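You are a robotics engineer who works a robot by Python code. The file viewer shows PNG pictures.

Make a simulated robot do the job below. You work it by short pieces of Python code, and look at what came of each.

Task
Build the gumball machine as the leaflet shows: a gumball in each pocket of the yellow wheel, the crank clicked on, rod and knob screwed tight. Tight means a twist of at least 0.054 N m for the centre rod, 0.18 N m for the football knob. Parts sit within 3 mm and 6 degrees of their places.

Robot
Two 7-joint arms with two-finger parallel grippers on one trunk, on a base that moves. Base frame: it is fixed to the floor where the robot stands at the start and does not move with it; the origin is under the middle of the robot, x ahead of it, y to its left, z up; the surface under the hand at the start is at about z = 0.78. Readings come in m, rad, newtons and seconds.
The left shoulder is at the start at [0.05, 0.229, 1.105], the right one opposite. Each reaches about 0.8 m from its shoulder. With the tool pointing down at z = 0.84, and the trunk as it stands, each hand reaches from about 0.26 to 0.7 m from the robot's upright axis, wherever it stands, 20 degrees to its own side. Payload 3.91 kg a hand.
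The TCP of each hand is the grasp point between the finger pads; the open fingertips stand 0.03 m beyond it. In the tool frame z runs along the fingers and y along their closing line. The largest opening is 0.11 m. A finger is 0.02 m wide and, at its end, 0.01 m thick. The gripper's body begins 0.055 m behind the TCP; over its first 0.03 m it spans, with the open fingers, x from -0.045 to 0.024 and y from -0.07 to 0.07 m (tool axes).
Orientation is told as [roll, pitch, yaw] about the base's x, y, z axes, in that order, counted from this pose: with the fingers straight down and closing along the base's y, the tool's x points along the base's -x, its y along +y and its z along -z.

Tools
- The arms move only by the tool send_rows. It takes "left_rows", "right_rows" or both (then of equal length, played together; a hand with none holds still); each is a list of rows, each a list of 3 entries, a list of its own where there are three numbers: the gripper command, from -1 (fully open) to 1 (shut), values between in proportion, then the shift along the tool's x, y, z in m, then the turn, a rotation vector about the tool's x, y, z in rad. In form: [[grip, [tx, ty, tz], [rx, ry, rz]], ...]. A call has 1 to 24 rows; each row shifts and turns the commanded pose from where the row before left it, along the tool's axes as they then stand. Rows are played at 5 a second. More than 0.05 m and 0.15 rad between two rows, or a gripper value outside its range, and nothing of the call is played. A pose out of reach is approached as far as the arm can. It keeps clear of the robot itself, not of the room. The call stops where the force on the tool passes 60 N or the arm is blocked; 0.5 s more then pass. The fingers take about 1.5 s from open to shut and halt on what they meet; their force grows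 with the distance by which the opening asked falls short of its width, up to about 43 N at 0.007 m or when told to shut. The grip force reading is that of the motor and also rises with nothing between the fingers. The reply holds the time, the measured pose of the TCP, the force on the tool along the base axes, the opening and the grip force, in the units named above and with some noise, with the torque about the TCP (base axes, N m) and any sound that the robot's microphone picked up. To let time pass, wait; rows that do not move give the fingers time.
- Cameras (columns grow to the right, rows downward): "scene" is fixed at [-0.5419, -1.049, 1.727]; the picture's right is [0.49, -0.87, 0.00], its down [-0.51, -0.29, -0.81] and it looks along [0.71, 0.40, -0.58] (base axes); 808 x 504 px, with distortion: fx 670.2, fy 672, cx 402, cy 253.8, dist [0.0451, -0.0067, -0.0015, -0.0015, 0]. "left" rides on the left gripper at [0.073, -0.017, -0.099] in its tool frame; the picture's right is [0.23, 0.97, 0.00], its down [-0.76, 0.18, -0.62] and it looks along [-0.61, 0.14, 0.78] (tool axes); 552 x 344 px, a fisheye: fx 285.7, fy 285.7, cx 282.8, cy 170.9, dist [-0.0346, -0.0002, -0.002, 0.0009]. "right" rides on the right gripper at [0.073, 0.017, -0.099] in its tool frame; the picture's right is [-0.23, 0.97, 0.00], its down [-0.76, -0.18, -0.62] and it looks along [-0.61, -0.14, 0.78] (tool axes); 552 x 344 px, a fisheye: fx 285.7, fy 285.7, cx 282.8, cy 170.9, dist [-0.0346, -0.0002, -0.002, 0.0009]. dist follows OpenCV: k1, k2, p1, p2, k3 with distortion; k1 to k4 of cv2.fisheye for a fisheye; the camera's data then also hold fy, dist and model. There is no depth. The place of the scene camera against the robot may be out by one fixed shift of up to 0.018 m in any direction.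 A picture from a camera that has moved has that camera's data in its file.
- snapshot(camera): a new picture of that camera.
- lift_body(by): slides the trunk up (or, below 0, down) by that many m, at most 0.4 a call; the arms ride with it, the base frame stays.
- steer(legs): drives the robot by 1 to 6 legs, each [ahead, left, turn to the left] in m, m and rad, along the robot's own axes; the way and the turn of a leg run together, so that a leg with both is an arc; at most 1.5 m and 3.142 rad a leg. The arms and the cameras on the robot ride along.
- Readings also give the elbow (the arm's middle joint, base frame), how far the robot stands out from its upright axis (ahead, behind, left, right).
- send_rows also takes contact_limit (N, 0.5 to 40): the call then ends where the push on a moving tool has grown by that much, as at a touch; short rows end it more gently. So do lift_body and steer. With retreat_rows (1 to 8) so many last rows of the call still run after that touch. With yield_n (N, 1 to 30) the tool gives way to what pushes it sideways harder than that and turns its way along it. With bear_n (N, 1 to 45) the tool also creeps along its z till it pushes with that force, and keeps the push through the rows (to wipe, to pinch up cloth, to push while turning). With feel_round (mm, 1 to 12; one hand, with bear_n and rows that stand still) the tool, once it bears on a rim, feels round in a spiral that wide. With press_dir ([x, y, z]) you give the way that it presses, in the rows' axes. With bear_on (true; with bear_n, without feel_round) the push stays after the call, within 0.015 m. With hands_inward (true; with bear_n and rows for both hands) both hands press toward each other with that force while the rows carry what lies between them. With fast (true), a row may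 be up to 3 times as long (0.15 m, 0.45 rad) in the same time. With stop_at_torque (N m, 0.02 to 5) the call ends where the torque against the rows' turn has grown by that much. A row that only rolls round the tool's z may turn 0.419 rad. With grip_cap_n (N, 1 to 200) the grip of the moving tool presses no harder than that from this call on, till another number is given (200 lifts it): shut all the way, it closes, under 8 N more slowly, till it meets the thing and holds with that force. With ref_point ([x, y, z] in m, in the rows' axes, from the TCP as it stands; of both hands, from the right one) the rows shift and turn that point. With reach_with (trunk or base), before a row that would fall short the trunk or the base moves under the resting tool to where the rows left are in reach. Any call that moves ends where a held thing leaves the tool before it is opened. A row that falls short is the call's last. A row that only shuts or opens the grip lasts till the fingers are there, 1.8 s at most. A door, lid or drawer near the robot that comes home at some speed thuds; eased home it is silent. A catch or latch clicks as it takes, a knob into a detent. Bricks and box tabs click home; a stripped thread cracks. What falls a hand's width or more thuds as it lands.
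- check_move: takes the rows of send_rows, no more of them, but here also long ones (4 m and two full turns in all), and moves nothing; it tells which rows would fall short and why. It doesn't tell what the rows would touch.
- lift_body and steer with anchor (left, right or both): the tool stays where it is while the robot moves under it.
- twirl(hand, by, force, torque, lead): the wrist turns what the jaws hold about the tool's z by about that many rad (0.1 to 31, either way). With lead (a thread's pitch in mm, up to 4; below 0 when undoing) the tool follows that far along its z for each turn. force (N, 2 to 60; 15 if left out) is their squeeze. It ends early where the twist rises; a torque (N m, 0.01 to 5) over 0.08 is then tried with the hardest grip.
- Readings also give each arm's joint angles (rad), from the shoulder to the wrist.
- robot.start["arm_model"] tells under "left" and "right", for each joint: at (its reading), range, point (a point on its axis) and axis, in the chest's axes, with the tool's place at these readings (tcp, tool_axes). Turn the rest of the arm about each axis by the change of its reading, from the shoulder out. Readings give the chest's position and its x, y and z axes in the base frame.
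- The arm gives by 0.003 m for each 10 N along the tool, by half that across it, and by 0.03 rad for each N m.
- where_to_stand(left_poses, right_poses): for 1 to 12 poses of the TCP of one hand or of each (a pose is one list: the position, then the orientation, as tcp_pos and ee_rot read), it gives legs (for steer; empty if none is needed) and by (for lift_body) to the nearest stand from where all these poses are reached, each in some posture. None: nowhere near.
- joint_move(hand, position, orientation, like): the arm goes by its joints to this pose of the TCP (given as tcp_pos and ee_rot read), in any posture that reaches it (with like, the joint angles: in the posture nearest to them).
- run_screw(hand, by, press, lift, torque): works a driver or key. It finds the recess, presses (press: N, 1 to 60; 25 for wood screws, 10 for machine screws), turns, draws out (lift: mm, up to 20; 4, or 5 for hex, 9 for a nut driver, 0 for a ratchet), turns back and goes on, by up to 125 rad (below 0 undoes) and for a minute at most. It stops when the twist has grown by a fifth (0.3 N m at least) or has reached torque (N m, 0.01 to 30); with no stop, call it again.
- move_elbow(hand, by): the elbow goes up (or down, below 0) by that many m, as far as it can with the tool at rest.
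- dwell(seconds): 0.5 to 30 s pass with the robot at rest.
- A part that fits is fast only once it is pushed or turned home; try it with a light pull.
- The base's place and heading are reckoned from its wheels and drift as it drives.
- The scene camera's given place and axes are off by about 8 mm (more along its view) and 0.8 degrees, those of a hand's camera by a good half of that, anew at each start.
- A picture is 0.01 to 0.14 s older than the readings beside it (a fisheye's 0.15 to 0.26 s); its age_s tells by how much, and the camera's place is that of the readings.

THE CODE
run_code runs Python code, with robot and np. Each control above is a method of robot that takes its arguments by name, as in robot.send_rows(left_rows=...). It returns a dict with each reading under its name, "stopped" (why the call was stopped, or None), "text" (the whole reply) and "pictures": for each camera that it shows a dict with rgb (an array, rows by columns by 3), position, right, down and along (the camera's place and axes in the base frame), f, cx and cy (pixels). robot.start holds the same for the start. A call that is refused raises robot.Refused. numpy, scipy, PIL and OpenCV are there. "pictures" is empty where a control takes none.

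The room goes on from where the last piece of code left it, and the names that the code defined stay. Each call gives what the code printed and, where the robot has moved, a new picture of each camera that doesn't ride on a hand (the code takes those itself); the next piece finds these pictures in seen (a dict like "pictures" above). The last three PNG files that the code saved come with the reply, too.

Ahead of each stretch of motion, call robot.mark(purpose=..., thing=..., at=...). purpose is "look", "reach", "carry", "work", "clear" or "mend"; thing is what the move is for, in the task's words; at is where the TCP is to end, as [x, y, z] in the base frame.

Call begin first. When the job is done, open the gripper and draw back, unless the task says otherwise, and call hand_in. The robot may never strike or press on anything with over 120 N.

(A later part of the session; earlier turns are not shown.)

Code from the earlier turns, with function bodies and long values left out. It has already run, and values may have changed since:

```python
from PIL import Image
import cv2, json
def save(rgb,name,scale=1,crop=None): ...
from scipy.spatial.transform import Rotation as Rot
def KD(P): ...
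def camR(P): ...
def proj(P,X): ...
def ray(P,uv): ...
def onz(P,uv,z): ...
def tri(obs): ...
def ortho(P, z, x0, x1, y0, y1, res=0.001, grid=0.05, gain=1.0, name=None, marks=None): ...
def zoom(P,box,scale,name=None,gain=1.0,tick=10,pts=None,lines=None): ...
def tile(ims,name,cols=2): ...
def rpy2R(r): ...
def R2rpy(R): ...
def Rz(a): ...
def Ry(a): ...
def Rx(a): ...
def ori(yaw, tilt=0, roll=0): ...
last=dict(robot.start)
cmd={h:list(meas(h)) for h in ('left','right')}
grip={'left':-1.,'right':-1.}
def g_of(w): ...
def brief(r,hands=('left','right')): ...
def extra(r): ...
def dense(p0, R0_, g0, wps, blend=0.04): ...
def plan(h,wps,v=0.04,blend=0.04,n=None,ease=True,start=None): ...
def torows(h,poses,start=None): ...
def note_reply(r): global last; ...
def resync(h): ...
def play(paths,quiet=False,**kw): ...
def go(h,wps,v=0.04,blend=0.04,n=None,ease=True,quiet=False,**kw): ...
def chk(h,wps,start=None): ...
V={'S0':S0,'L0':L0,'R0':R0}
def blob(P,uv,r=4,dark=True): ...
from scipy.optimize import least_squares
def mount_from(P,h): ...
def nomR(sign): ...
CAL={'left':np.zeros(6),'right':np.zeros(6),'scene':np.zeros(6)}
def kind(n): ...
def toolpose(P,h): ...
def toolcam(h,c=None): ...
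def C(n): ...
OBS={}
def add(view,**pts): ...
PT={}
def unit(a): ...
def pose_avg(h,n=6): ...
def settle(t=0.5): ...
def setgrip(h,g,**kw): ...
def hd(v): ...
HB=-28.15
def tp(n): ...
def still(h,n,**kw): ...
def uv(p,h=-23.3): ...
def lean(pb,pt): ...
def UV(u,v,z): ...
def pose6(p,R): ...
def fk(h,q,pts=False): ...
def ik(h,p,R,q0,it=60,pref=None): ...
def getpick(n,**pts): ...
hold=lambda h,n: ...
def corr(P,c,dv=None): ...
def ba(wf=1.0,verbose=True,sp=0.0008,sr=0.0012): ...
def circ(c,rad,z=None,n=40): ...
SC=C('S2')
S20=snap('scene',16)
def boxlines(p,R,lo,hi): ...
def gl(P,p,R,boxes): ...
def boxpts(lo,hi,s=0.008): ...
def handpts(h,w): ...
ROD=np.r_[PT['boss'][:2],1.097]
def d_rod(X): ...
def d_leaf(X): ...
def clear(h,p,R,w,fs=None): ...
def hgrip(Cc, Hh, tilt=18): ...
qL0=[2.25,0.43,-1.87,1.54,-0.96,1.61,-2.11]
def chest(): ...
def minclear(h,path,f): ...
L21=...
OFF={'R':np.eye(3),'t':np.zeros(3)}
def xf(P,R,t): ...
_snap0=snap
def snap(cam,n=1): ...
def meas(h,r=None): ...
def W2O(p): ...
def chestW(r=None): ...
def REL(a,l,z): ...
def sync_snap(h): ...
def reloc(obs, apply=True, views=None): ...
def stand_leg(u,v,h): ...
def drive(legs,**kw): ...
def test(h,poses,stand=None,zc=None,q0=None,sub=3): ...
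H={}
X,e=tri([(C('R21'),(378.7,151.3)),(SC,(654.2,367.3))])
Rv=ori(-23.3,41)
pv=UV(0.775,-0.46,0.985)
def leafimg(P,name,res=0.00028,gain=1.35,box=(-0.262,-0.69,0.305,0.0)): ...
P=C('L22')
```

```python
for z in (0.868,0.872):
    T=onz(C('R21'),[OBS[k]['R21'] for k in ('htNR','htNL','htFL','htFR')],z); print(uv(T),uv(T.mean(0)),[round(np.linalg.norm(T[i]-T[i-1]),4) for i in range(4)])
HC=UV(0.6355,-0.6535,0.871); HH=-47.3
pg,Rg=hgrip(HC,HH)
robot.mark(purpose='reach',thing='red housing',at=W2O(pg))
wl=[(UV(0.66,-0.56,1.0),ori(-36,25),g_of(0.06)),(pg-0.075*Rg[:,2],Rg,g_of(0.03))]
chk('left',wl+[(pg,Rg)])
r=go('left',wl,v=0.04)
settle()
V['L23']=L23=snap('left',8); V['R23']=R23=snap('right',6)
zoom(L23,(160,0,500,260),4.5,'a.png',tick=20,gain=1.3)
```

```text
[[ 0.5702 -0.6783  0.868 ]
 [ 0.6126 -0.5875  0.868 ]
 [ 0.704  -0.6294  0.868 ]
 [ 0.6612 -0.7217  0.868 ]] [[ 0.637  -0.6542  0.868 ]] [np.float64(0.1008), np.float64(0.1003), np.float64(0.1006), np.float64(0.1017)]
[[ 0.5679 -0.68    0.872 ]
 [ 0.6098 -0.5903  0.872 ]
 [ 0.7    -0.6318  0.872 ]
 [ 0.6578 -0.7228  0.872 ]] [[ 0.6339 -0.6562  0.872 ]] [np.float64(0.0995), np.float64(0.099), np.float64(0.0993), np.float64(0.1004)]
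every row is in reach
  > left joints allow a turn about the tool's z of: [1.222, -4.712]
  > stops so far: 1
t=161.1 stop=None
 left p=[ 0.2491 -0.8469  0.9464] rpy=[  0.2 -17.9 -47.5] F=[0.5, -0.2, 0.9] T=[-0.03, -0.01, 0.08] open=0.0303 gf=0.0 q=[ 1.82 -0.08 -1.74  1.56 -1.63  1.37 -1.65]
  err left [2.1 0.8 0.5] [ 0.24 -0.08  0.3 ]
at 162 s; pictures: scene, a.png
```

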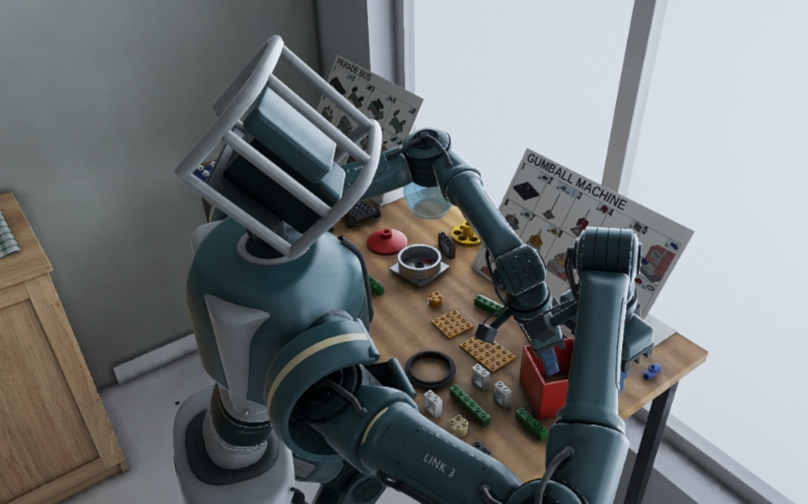

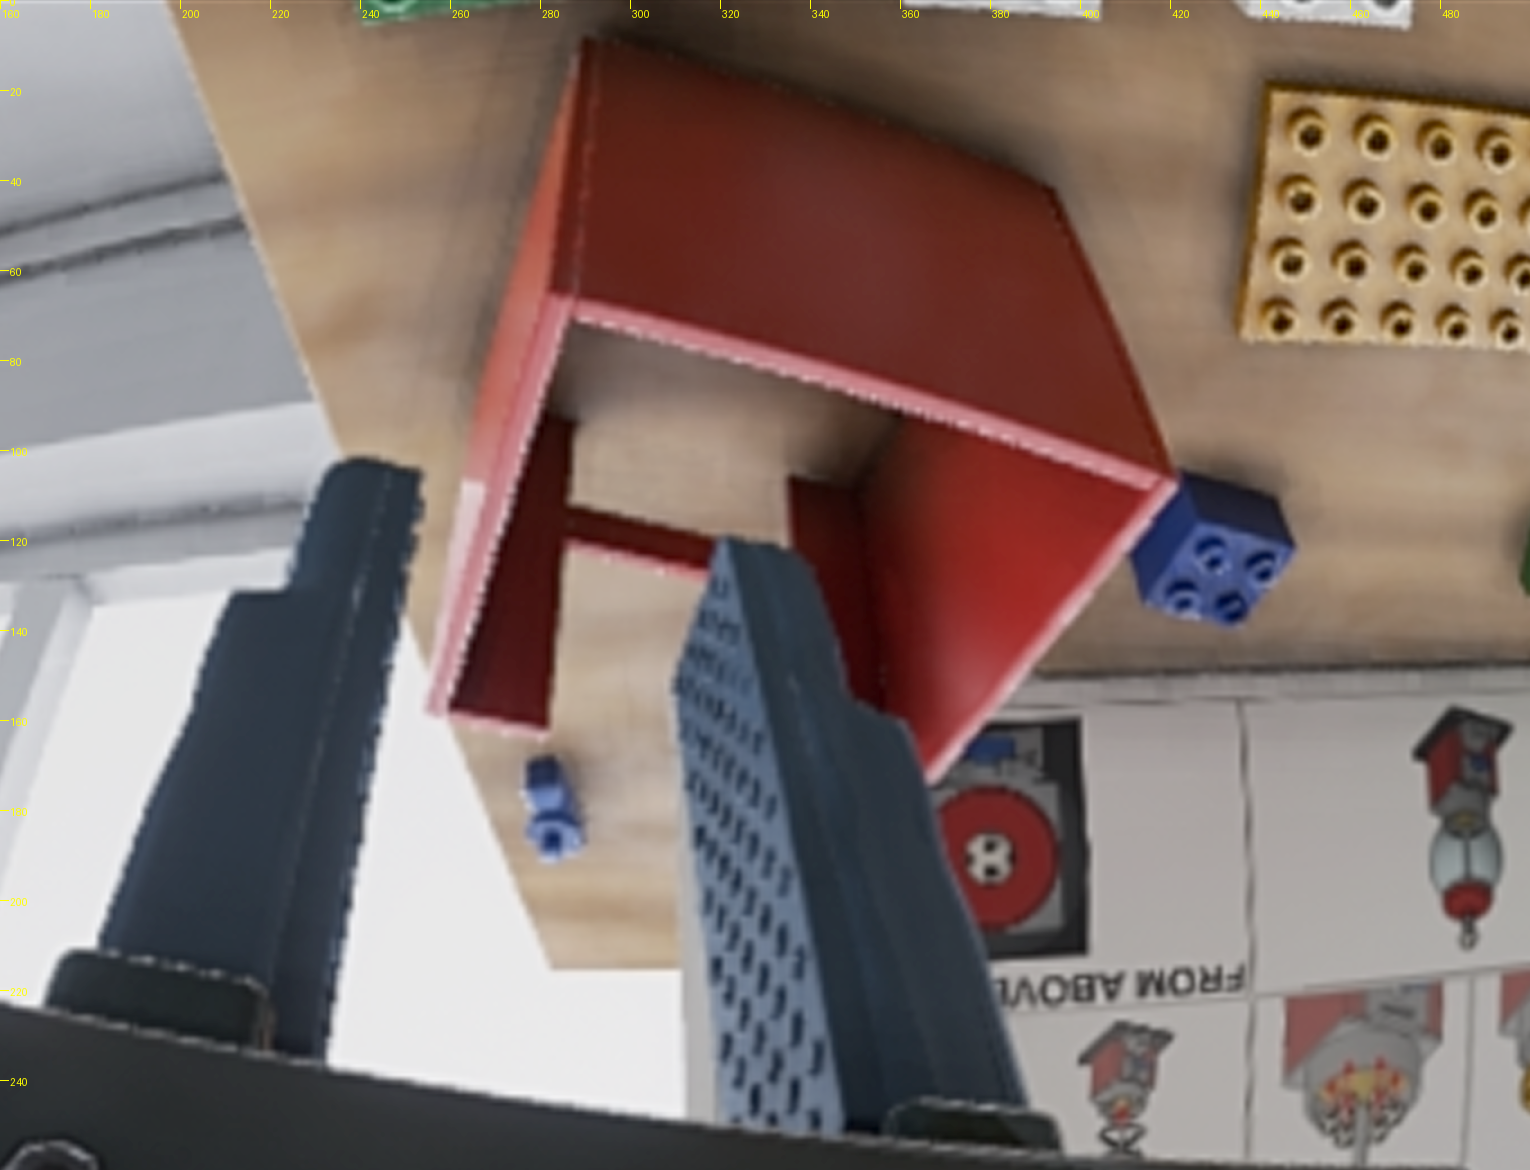

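```python
add('L23',htNR=(282.2,65.3),htNL=(421.6,106.2),htFR=(254.9,158.4),hbNR=(289.6,8.2),hbNL=(394.2,41.6))
def hmodel(w,h): 
    a=w/2; return dict(htNR=(-a,-a,h),htNL=(-a,a,h),htFL=(a,a,h),htFR=(a,-a,h),hbNR=(-a,-a,0),hbNL=(-a,a,0),hbFR=(a,-a,0),hbFL=(a,a,0))
def fitbox(views,x0):
    def f(x):
        M=hmodel(x[4],x[5]); res=[]
        for k in M:
            for v,px in OBS.get(k,{}).items():
                if v in views: res.append(proj(C(v),Rz(x[3])@np.array(M[k])+x[:3])[0]-px)
        return np.concatenate(res+[[(x[2]-0.78)/0.002]])
    s=least_squares(f,x0,x_scale=[.001,.001,.001,1,.001,.001]); print(uv(s.x[:3])[0],s.x[3:],np.round(s.fun,1)); return s.x
x0=np.r_[HC[:2],0.78,HH,0.098,0.09]
xa=fitbox(['L23','R21','S2'],x0); xh=fitbox(['L23'],x0)
def onplane(P,px,p0,n):
    d=ray(P,px); t=((p0-P['position'])@n)/(d@n); return P['position']+d*t[:,None]
Q=Rz(xh[3]); 
for nm,px,dx in (('notch top',(281.8,162.4),0),('bridge top',(286,120.2),0),('bridge bottom',(286.2,112.7),-0.003),('open R',(287.3,93.3),-0.003),('open L',(335.3,105.8),-0.003)):
    X=onplane(C('L23'),px,xh[:3]+Q[:,0]*(xh[4]/2+dx),Q[:,0])[0]; print(nm,Q.T@(X-xh[:3]))
print('inner corner',Q.T@(onz(C('L23'),(286.8,70.7),xh[2]+xh[5])[0]-xh[:3]))
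for k in ('htNR','htNL','htFL','htFR','hbNR','hbFR','hbNL'): OBS_h=globals().setdefault('OBSH',{}); OBS_h[k]=OBS.pop(k)
```

```text
[ 0.6362 -0.6535  0.7798] [-47.7994   0.0992   0.088 ] [ 0.1  0.1 -0.6  0.7 -0.4 -0.1 -0.2 -0.6 -0.5  0.6  0.2  0.8  0.3 -1.2  0.9  0.2  1.6 -0.7  0.1  1.2  0.3  0.9 -0.  -0.7  0.2  0.9 -0.2  0.8  0.4  0.8  0.
 -0.4  0.1  0.7 -0.1]
[ 0.6348 -0.6535  0.78  ] [-47.8753   0.0982   0.0884] [-0.1 -0.5 -0.2  0.4  0.4  0.3  0.   0.  -0.1  0.   0. ]
notch top [ 0.0491 -0.0262  0.087 ]
bridge top [ 0.0491 -0.0258  0.0367]
bridge bottom [ 0.0461 -0.0268  0.0295]
open R [ 0.0461 -0.0274  0.0003]
open L [0.0461 0.026  0.0015]
inner corner [-0.0456 -0.0454  0.0884]
at 162 s; pictures: none, as the robot has not moved
```

```python
HC=xh[:3]+[0,0,xh[5]]; HH=xh[3]
pg,Rg=hgrip(HC,HH); pg=pg-0.0003*unit(HH+90)
p,R=toolpose(L23,'left'); off=p-cmd['left'][0]; print(off)
robot.mark(purpose='reach',thing='red housing',at=W2O(pg))
r=go('left',[(pg-off-0.04*Rg[:,2],Rg,g_of(0.024)),(pg-off,Rg,g_of(0.022))],v=0.025)
settle()
V['L24']=L24=snap('left',4)
zoom(L24,(160,0,500,260),4.5,'a.png',tick=20,gain=1.3)
print(last['left_mean force'])
```

```text
[ 0.0017  0.0023 -0.0005]
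  > left joints allow a turn about the tool's z of: [1.222, -5.236]
  > stops so far: 1
t=163.0 stop=None
 left p=[ 0.262  -0.8654  0.8734] rpy=[  0.1 -18.2 -48.4] F=[0.9, -0.1, 0.5] T=[-0.03, -0.01, -0.02] open=0.0233 gf=0.1 q=[ 1.69 -0.12 -1.85  1.45 -1.74  1.25 -1.68]
  err left [2.  1.1 0.9] [-0.13 -0.19 -0.09]
[-0.06, -0.14, 0.02]
at 164 s; pictures: scene, a.png
```

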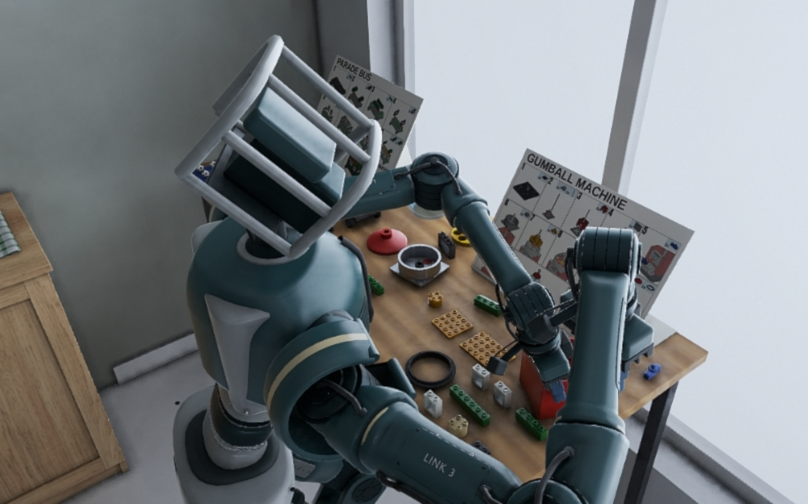

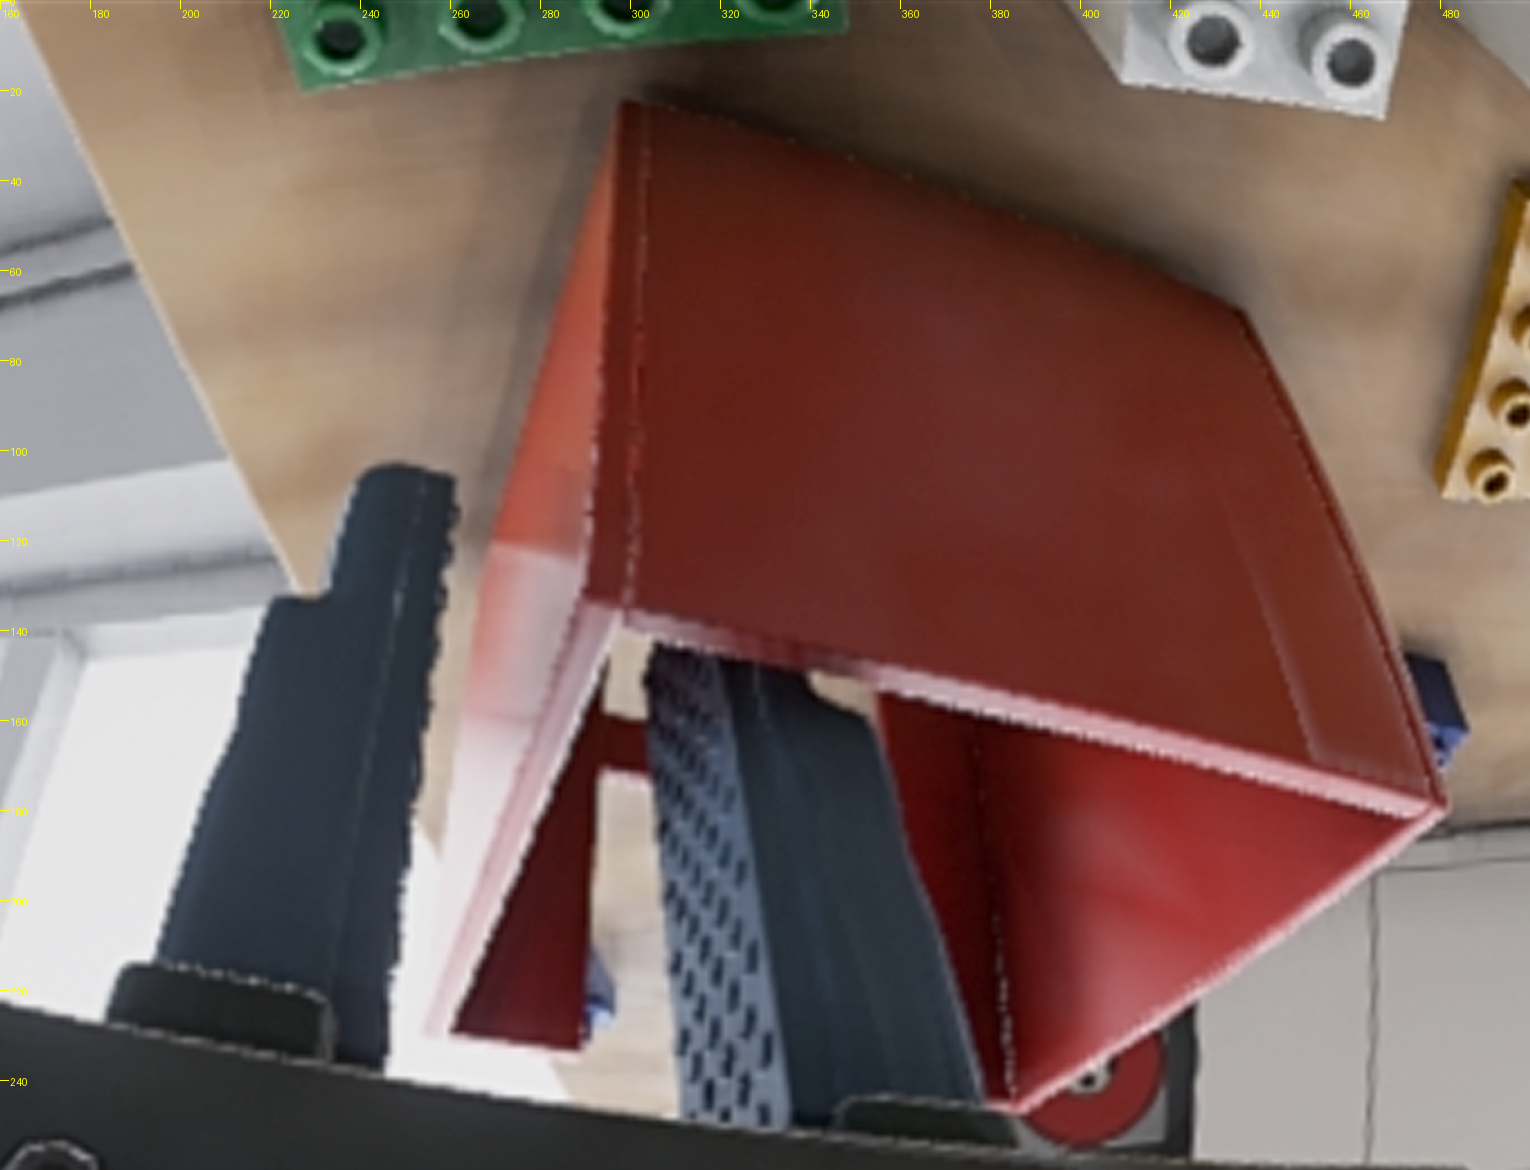

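```python
r=setgrip('left',1.0)
pp,Rp=hgrip(np.r_[ROD[:2],0.879],HB+180)
robot.mark(purpose='carry',thing='red housing',at=W2O(pp))
st=(0.10,-0.04,-23.3)
q=test('left',[(pp+[-0.1,0.15,0.32],ori(50,18)),(pp+[0,0,0.32],Rp),(pp+[0,0,0.15],Rp),(pp,Rp)],st,zc=1.22,q0=qL0,sub=6)
CPp=UV(0.594,0.441,0.825); FR=np.r_[ROD[:2],0]-0.084*unit(HB)
q=test('left',[(CPp+[0,0,0.1],ori(210)),(CPp,ori(210)),(CPp+[0,0,0.1],ori(210)),(FR+[0,0,0.93],ori(HB,90,180)),(FR+[0,0,0.853],ori(HB,90,180)),(FR+[0,0,0.853]-0.06*unit(HB),ori(HB,90,180))],st,zc=1.15,q0=q,sub=6)
# pose relative to the robot that ends 0.10 m short of the rod at the next stand
cS=UV(st[0],st[1],0); rel=Rz(23.3)@(pp-cS); print(rel)
p0=cmd['left'][0]; th=hd(chestW()[1][:,0])
wl=[(p0+[0,0,0.075],None),(UV(0.60,-0.52,1.03),ori(20,18)),(REL(0.47,0.22,1.09),ori(th+120,18))]
chk('left',wl)
pl=plan('left',wl,v=0.042,blend=0.04); print(len(pl))
Hloc=Rg.T@(boxpts((-0.049,-0.049,-0.088),(0.049,0.049,0),0.02)@Rz(HH).T+HC-pg).T
print([ (round(1000*d_leaf((p[:,None]+R@Hloc).T).min()),round((p[:,None]+R@Hloc)[2].min(),3)) for p,R,g in pl])
```

```text
> left joints allow a turn about the tool's z of: [1.222, -5.236]
  > stops so far: 1
t=164.3 stop=None
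 left p=[ 0.2618 -0.8653  0.8738] rpy=[  0.1 -18.3 -48.4] F=[-0.5, -0.3, -0.1] T=[-0.06, 0.07, -0.01] open=0.0033 gf=42.9 q=[ 1.69 -0.12 -1.85  1.45 -1.74  1.25 -1.68]
  err left [1.8 1.2 1.3] [-0.17 -0.23 -0.09]
left [0.431 0.281 1.203] q [ 2.47  1.16 -1.97  2.2  -1.29  1.93 -0.91] err 0.0mm 0.0deg elbow [0.24 0.47 1.33]
left [0.582 0.183 1.203] q [ 2.17  0.53 -2.07  1.26 -0.88  1.86  0.53] err 0.0mm 0.0deg elbow [0.38 0.33 1.37]
left [0.582 0.183 1.033] q [ 1.77  0.64 -1.91  1.41 -1.19  1.64  0.63] err 0.0mm 0.0deg elbow [0.41 0.36 1.26]
left [0.582 0.183 0.883] q [ 1.38  0.59 -1.77  1.27 -1.45  1.49  0.58] err 0.0mm 0.0deg elbow [0.41 0.35 1.17]
left [0.594 0.441 0.925] q [ 1.53  1.15 -1.63  1.29 -1.56  1.48  1.07] err 0.0mm 0.0deg elbow [0.3  0.46 1.14]
left [0.594 0.441 0.825] q [ 1.26  1.08 -1.55  1.19 -1.61  1.28  1.04] err 0.0mm 0.0deg elbow [0.31 0.45 1.1 ]
left [0.594 0.441 0.925] q [ 1.5   1.15 -1.58  1.29 -1.58  1.49  1.07] err 0.0mm 0.0deg elbow [0.3  0.46 1.14]
left [0.461 0.146 0.93 ] q [ 1.76 -0.16 -2.55  2.49 -2.84  1.99  2.98] err 129.2mm 24.5deg elbow [0.45 0.13 1.19]
left [0.461 0.146 0.853] q [ 1.55 -0.16 -2.55  2.35 -2.84  1.99  2.98] err 143.0mm 29.7deg elbow [0.45 0.13 1.13]
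left [0.401 0.151 0.853] q [ 1.34 -0.36 -2.55  2.49 -2.84  1.99  2.98] err 216.9mm 49.5deg elbow [0.42 0.07 1.07]
[0.482  0.223  0.8825]
every row is in reach
21
[(78, np.float64(0.802)), (97, np.float64(0.843)), (113, np.float64(0.865)), (124, np.float64(0.874)), (136, np.float64(0.883)), (143, np.float64(0.891)), (147, np.float64(0.9)), (152, np.float64(0.909)), (158, np.float64(0.917)), (165, np.float64(0.926)), (173, np.float64(0.935)), (176, np.float64(0.942)), (177, np.float64(0.949)), (178, np.float64(0.956)), (179, np.float64(0.963)), (181, np.float64(0.97)), (183, np.float64(0.977)), (185, np.float64(0.984)), (177, np.float64(0.991)), (171, np.float64(0.996)), (168, np.float64(0.998))]
at 164 s; pictures: scene
```

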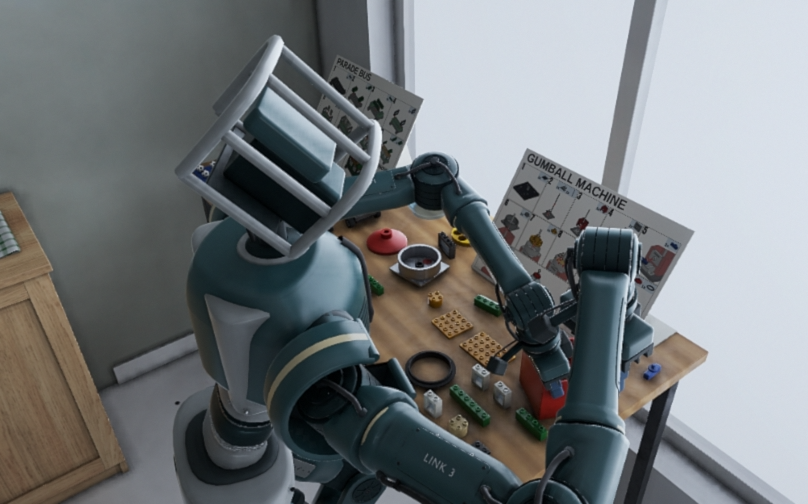

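```python
Rc=ori(-23.3,42); pc=UV(0.832,-0.731,0.789)-0.03*Rc[:,2]
wr=[(UV(0.64,-0.78,0.99),ori(-25,30),g_of(0.04)),(pc-0.075*Rc[:,2],Rc,g_of(0.04))]
chk('right',wr+[(pc,Rc)])
pr=plan('right',wr,v=0.04); print(len(pr))
print(minclear('right',pr,d_leaf))
r=play({'left':pl,'right':hold('right',24-len(pr))+pr})
r=settle(); print(r['left_mean force'])
V['L25']=L25=snap('left',6); V['R25']=R25=snap('right',10)
zoom(L25,(160,0,500,260),4.5,'a.png',tick=20,gain=1.3)
zoom(R25,(200,20,400,170),8,'b.png',tick=10,gain=1.3)
```

```text
every row is in reach
12
[387. 350. 313. 276. 239. 203. 167. 132.  97.  62.  38.  26.]
  > left joints allow a turn about the tool's z of: [2.793, -3.491]
  > right joints allow a turn about the tool's z of: [5.934, -1.396]
  > stops so far: 1
t=169.6 stop=None
 left p=[ 0.4982 -0.6135  1.0893] rpy=[ -0.2 -17.8  81.2] F=[-0.2, -0.4, -2.1] T=[-0.05, -0.07, 0.02] open=0.0033 gf=42.6 q=[ 2.24  0.52 -2.05  1.46 -1.08  1.84 -0.28]
 right p=[ 0.4041 -0.9805  0.868 ] rpy=[ -0.1 -41.9 -23.5] F=[0.7, 1.1, -0.5] T=[-0.01, 0.01, -0.03] open=0.0397 gf=0.1 q=[ 1.47  0.59 -1.72  1.53 -2.25  0.85 -2.18]
  err left [-0.  -0.5 -0.7] [-0.27 -0.18 -0.13]
  err right [ 0.  -0.9  1. ] [-0.03  0.14  0.16]
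[0.39, 0.23, -1.48]
at 170 s; pictures: scene, a.png, b.png
```

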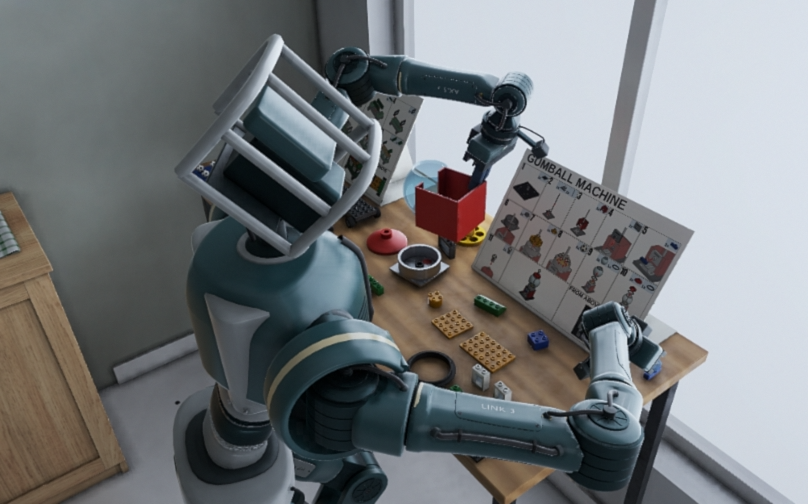

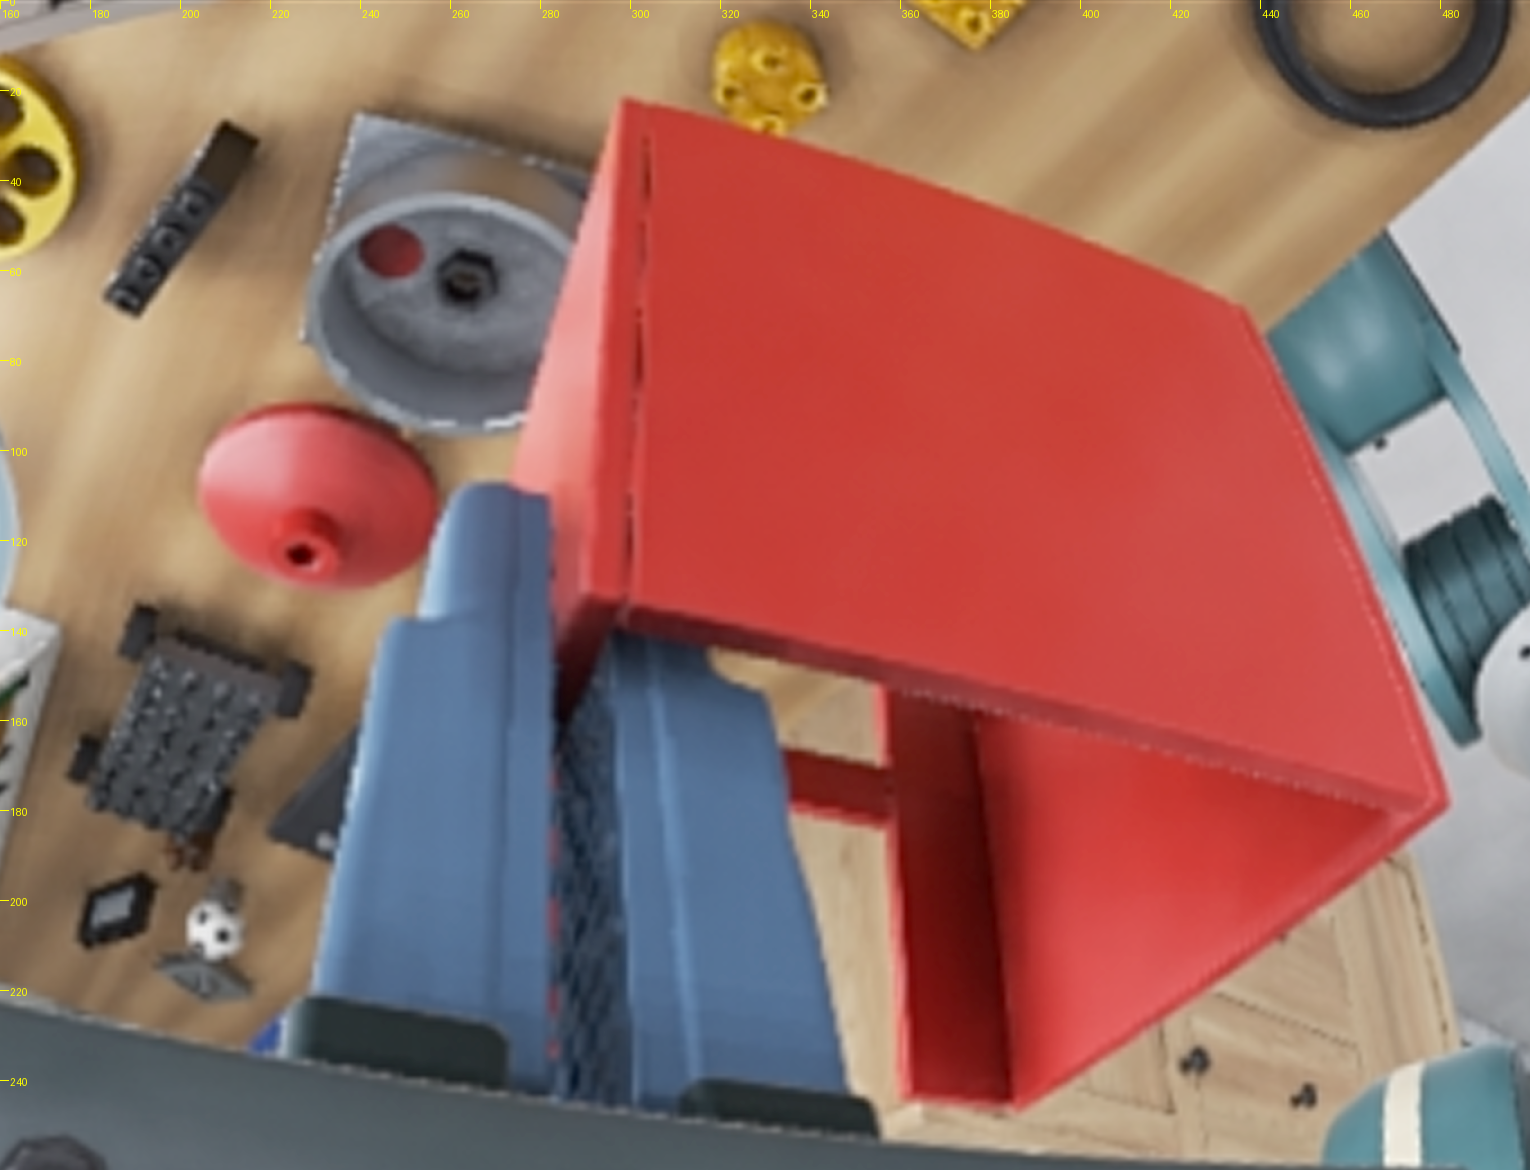

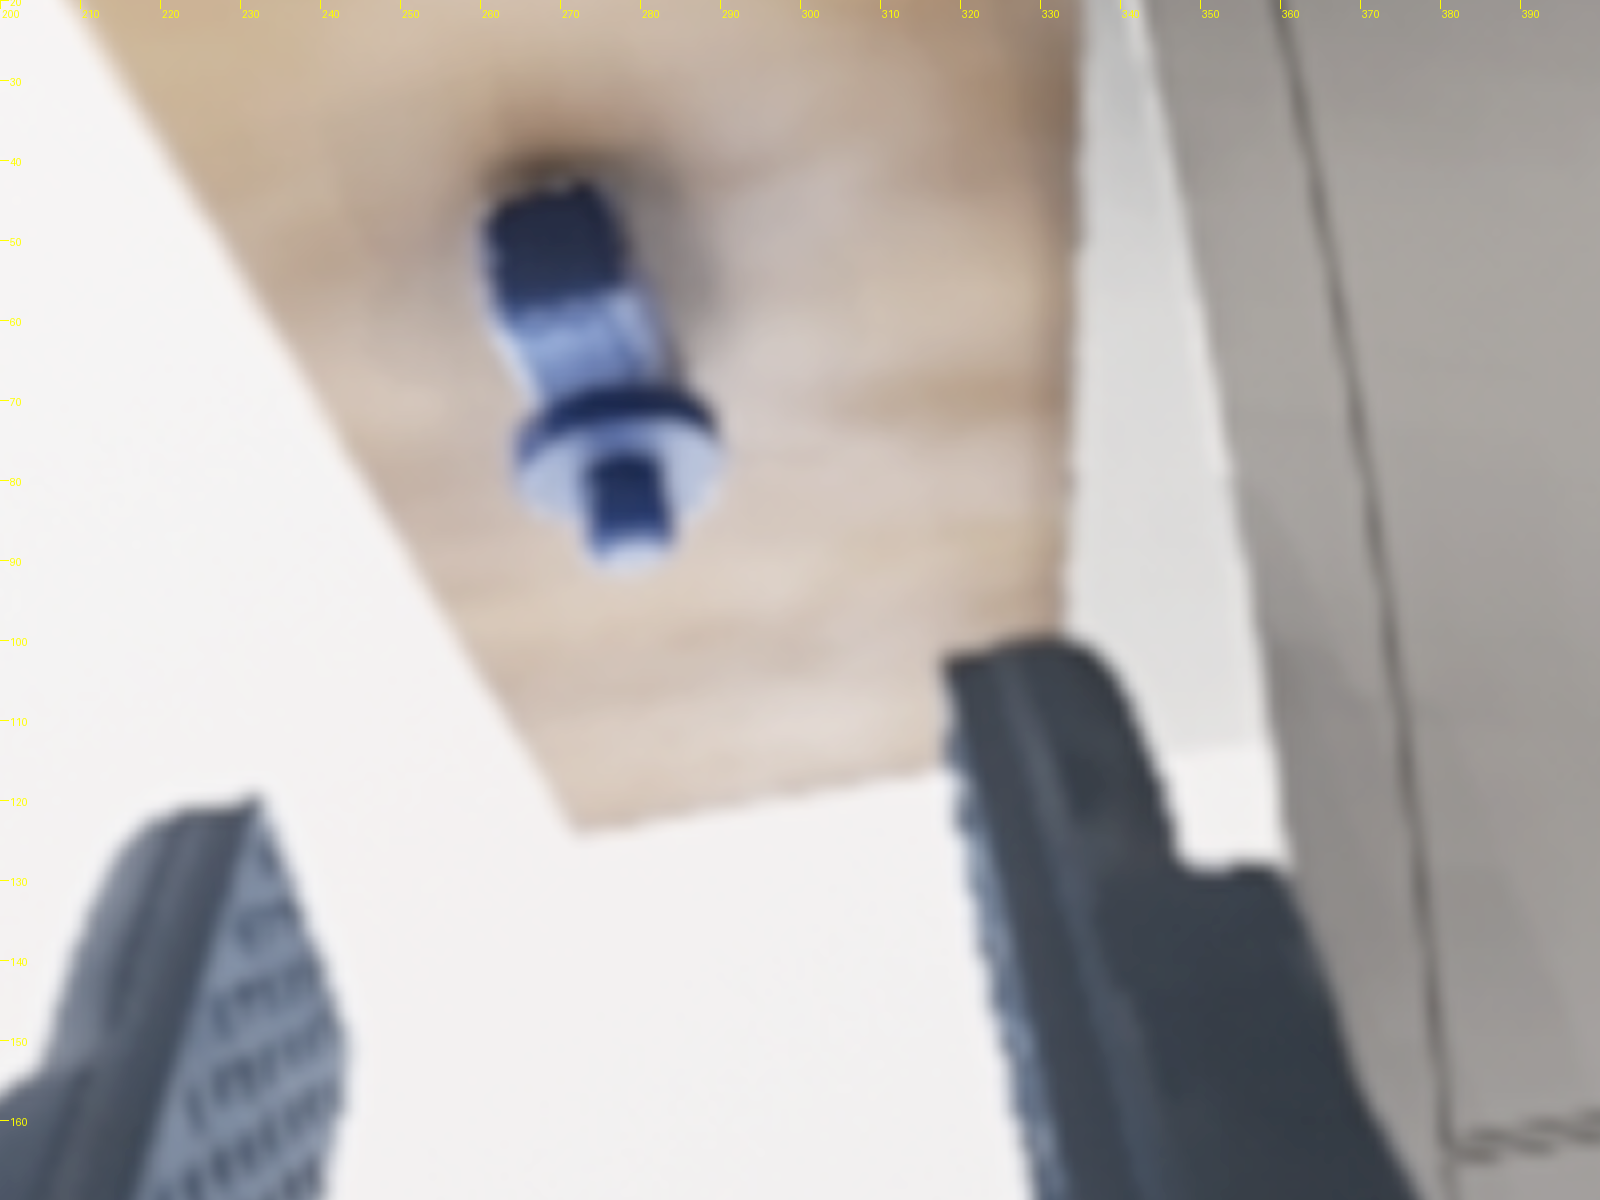

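```python
def crank_lines(p,R,d):
    L,w,h,rd,hd_,rp,hp=d  # bar length, width, height, disc radius, disc top, pin radius, pin top
    ls=boxlines(p,R,(-L/2,-w/2,0),(L/2,w/2,h))
    for rad,z in ((rd,hd_),(rd,hd_-0.003),(rp,hp),(rp,hd_)): ls.append(p+circ((0,0,z),rad)@R.T)
    return ls
X1,e1=tri([(C('R25'),(277.3,78.3)),(SC,(654,367.3)),(C('L23'),(283,184.5))]); print(uv(X1),e1)
X2,e2=tri([(C('R25'),(269,50.5)),(SC,(645.3,376)),(C('L23'),(280.5,171.7))]); print(uv(X2),e2)
print(hd(X1-X2),np.linalg.norm((X1-X2)[:2]))
dist=np.linalg.norm(X1-C('R25')['position']); print('disc',26.5/285*dist,'pin',10/285*dist,'bar',17/285*np.linalg.norm(X2-C('R25')['position']))
CD=[0.046,0.013,0.014,0.0095,X1[2]-0.78,0.0035,X1[2]-0.78+0.009]
pC=np.r_[X1[:2],0.78]; RC=Rz(hd(X1-X2))
ls=crank_lines(pC,RC,CD)
tile([zoom(R25,(245,35,310,100),11,gain=1.2,lines=[proj(C('R25'),l) for l in ls]),zoom(L23,(265,162,300,197),20,gain=1.2,lines=[proj(C('L23'),l) for l in ls]),zoom(S20,(635,355,670,390),20,gain=1.4,lines=[proj(SC,l) for l in ls]),zoom(L21,(97,45,132,80),20,gain=1.3,lines=[proj(C('L21'),l) for l in ls])],'a.png')
```

```text
[[ 0.8226 -0.7317  0.7967]] [array([ 0.5, -1.4]), array([-0.1,  0.9]), array([0.2, 1.6])]
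[[ 0.7994 -0.7315  0.7889]] [array([ 0.6, -1.1]), array([-0.1,  0.6]), array([0. , 1.1])]
-23.79982677201832 0.02321813320771972
disc 0.018008383941098445 pin 0.006795616581546583 bar 0.010630143513631158
at 170 s; pictures: a.png
```

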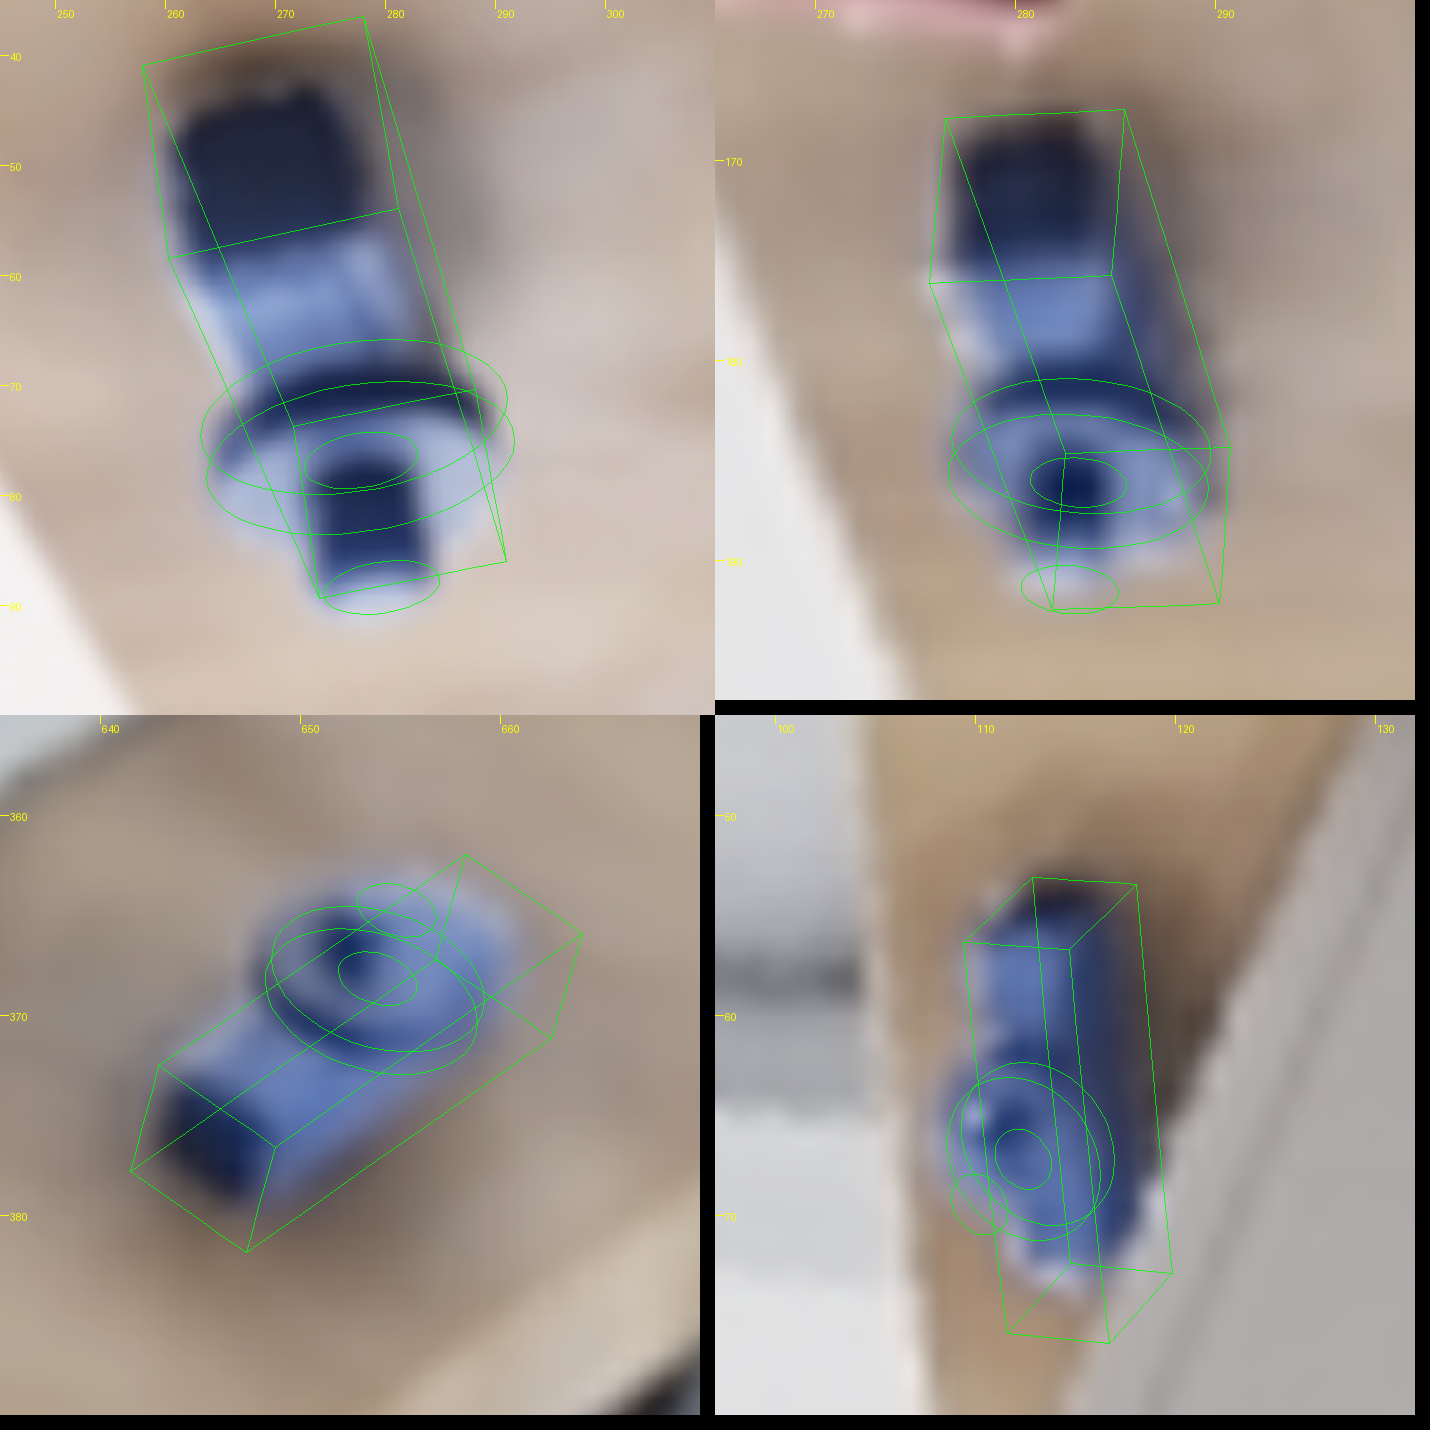

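```python
D0=onz(C('R25'),(277.3,78.3),0.7975)[0]; print(uv(D0))
D0=UV(0.8215,-0.7315,0.7952)
Rc=ori(-23.6,42); pc=D0+0.0065*Rc[:,2]-0.03*Rc[:,2]
clear('right',pc,Rc,0.032)
p,R=toolpose(R25,'right'); off=p-cmd['right'][0]; print(off)
robot.mark(purpose='reach',thing='blue crank',at=W2O(pc))
r=go('right',[(pc-off-0.03*Rc[:,2],Rc,g_of(0.033))],v=0.025)
r=go('right',[(pc-off,Rc)],v=0.012,contact_limit=4)
settle()
V['R26']=R26=snap('right',8)
p,R=toolpose(R26,'right'); print(uv(p),uv(pc))
CD=[0.042,0.0115,0.0125,0.009,0.0175,0.0034,0.0265]
ls=crank_lines(np.r_[D0[:2],0.78],Rz(-23.6),CD)
zoom(R26,(210,60,350,200),9,'a.png',gain=1.2,lines=[proj(C('R26'),l) for l in ls])
```

```text
[[ 0.823  -0.7323  0.7975]]
 | rod: body 825 block 871 cam 835 fing 861 wrist 833 | leaf: body 33 block 38 cam 88 fing 12 wrist 77 | table: body 57 block 88 cam 31 fing 4 wrist 82
[ 0.0011 -0.0005  0.0014]
  > right joints allow a turn about the tool's z of: [5.934, -1.396]
  > stops so far: 1
t=171.0 stop=None
 right p=[ 0.425  -0.99    0.8344] rpy=[ -0.1 -41.9 -23.8] F=[0.1, -0.2, 0.4] T=[0.04, 0.02, -0.01] open=0.0328 gf=0.0 q=[ 1.41  0.51 -1.73  1.37 -2.26  0.78 -2.2 ]
  err right [ 0.3 -0.9  0.8] [-0.02  0.07  0.16]
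  > right joints allow a turn about the tool's z of: [5.934, -1.222]
  > stops so far: 1
t=172.7 stop=None
 right p=[ 0.4433 -0.9972  0.8124] rpy=[ -0.1 -41.9 -24.1] F=[0.5, 0.4, -0.6] T=[0.02, 0.0, 0.01] open=0.0328 gf=0.1 q=[ 1.37  0.43 -1.73  1.22 -2.24  0.71 -2.25]
  err right [0.2 0.1 1.1] [-0.02  0.07 -0.07]
[[ 0.8042 -0.7309  0.8117]] [[ 0.8058 -0.7314  0.8127]]
at 173 s; pictures: scene, a.png
```

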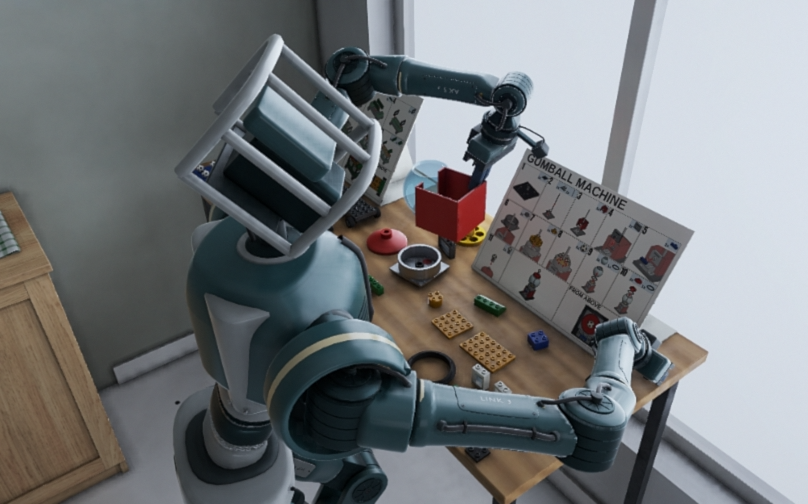

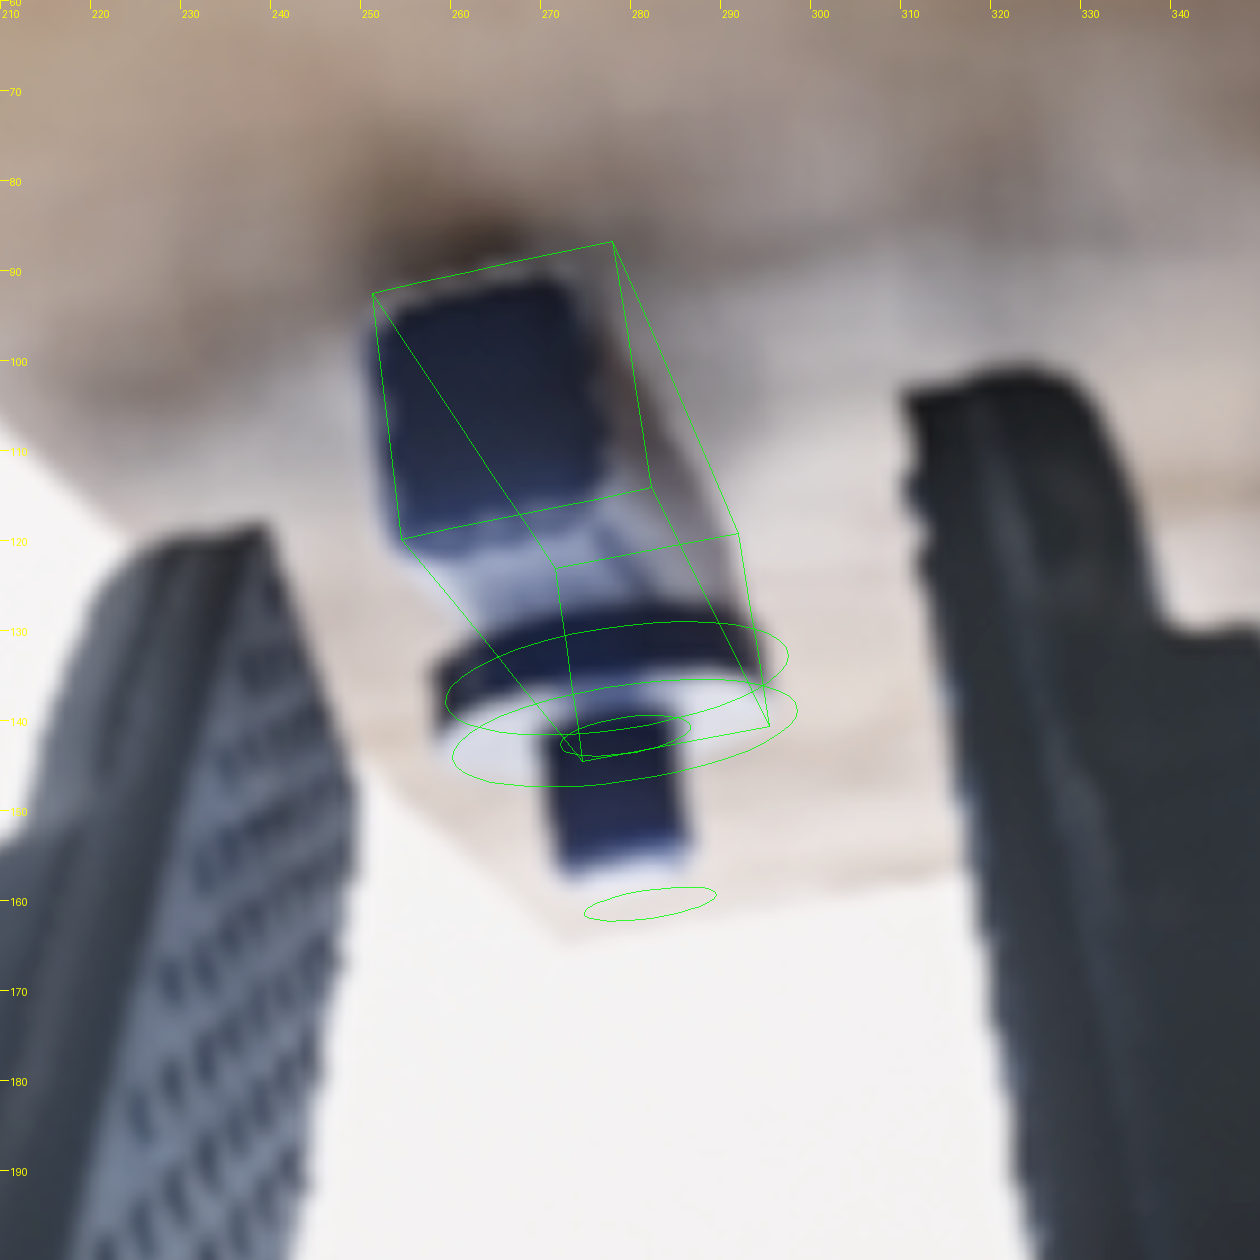

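```python
p1=cmd['right'][0]+0.003*unit(-23.6)-0.0005*unit(66.4)
r=play({'right':[(p1,Rc,g_of(0.026))]},quiet=True)
r=setgrip('right',1.0,grip_cap_n=25)
th=hd(chestW()[1][:,0])
pR=REL(0.40,-0.13,0.97)
robot.mark(purpose='carry',thing='blue crank',at=W2O(pR))
if r['right_opening']>0.008:
    r=go('right',[(p1+[0,0,0.02]-0.012*unit(-23.6),None),(p1-0.09*Rc[:,2],None)],v=0.025)
    settle()
    V['R27']=R27=snap('right',8)
    zoom(R27,(210,60,350,200),9,'a.png',gain=1.2)
```

```text
> right joints allow a turn about the tool's z of: [5.934, -1.222]
  > stops so far: 1
t=174.8 stop=None
 right p=[ 0.4465 -0.9986  0.8123] rpy=[ -0.2 -41.9 -23.9] F=[0.4, 0.4, 0.3] T=[-0.02, -0.04, 0.02] open=0.0167 gf=25.1 q=[ 1.37  0.43 -1.73  1.2  -2.22  0.71 -2.27]
  err right [0.9 0.4 1. ] [-0.09  0.11 -0.04]
  > right joints allow a turn about the tool's z of: [5.934, -1.396]
  > stops so far: 1
t=176.4 stop=None
 right p=[ 0.3907 -0.9737  0.8796] rpy=[ -0.2 -41.9 -23.9] F=[-1.2, -0.5, -0.8] T=[0.06, -0.03, 0.02] open=0.0166 gf=25.1 q=[ 1.48  0.64 -1.7   1.61 -2.26  0.9  -2.14]
  err right [0.1 0.7 1.4] [-0.09  0.11 -0.04]
at 177 s; pictures: scene, a.png
```

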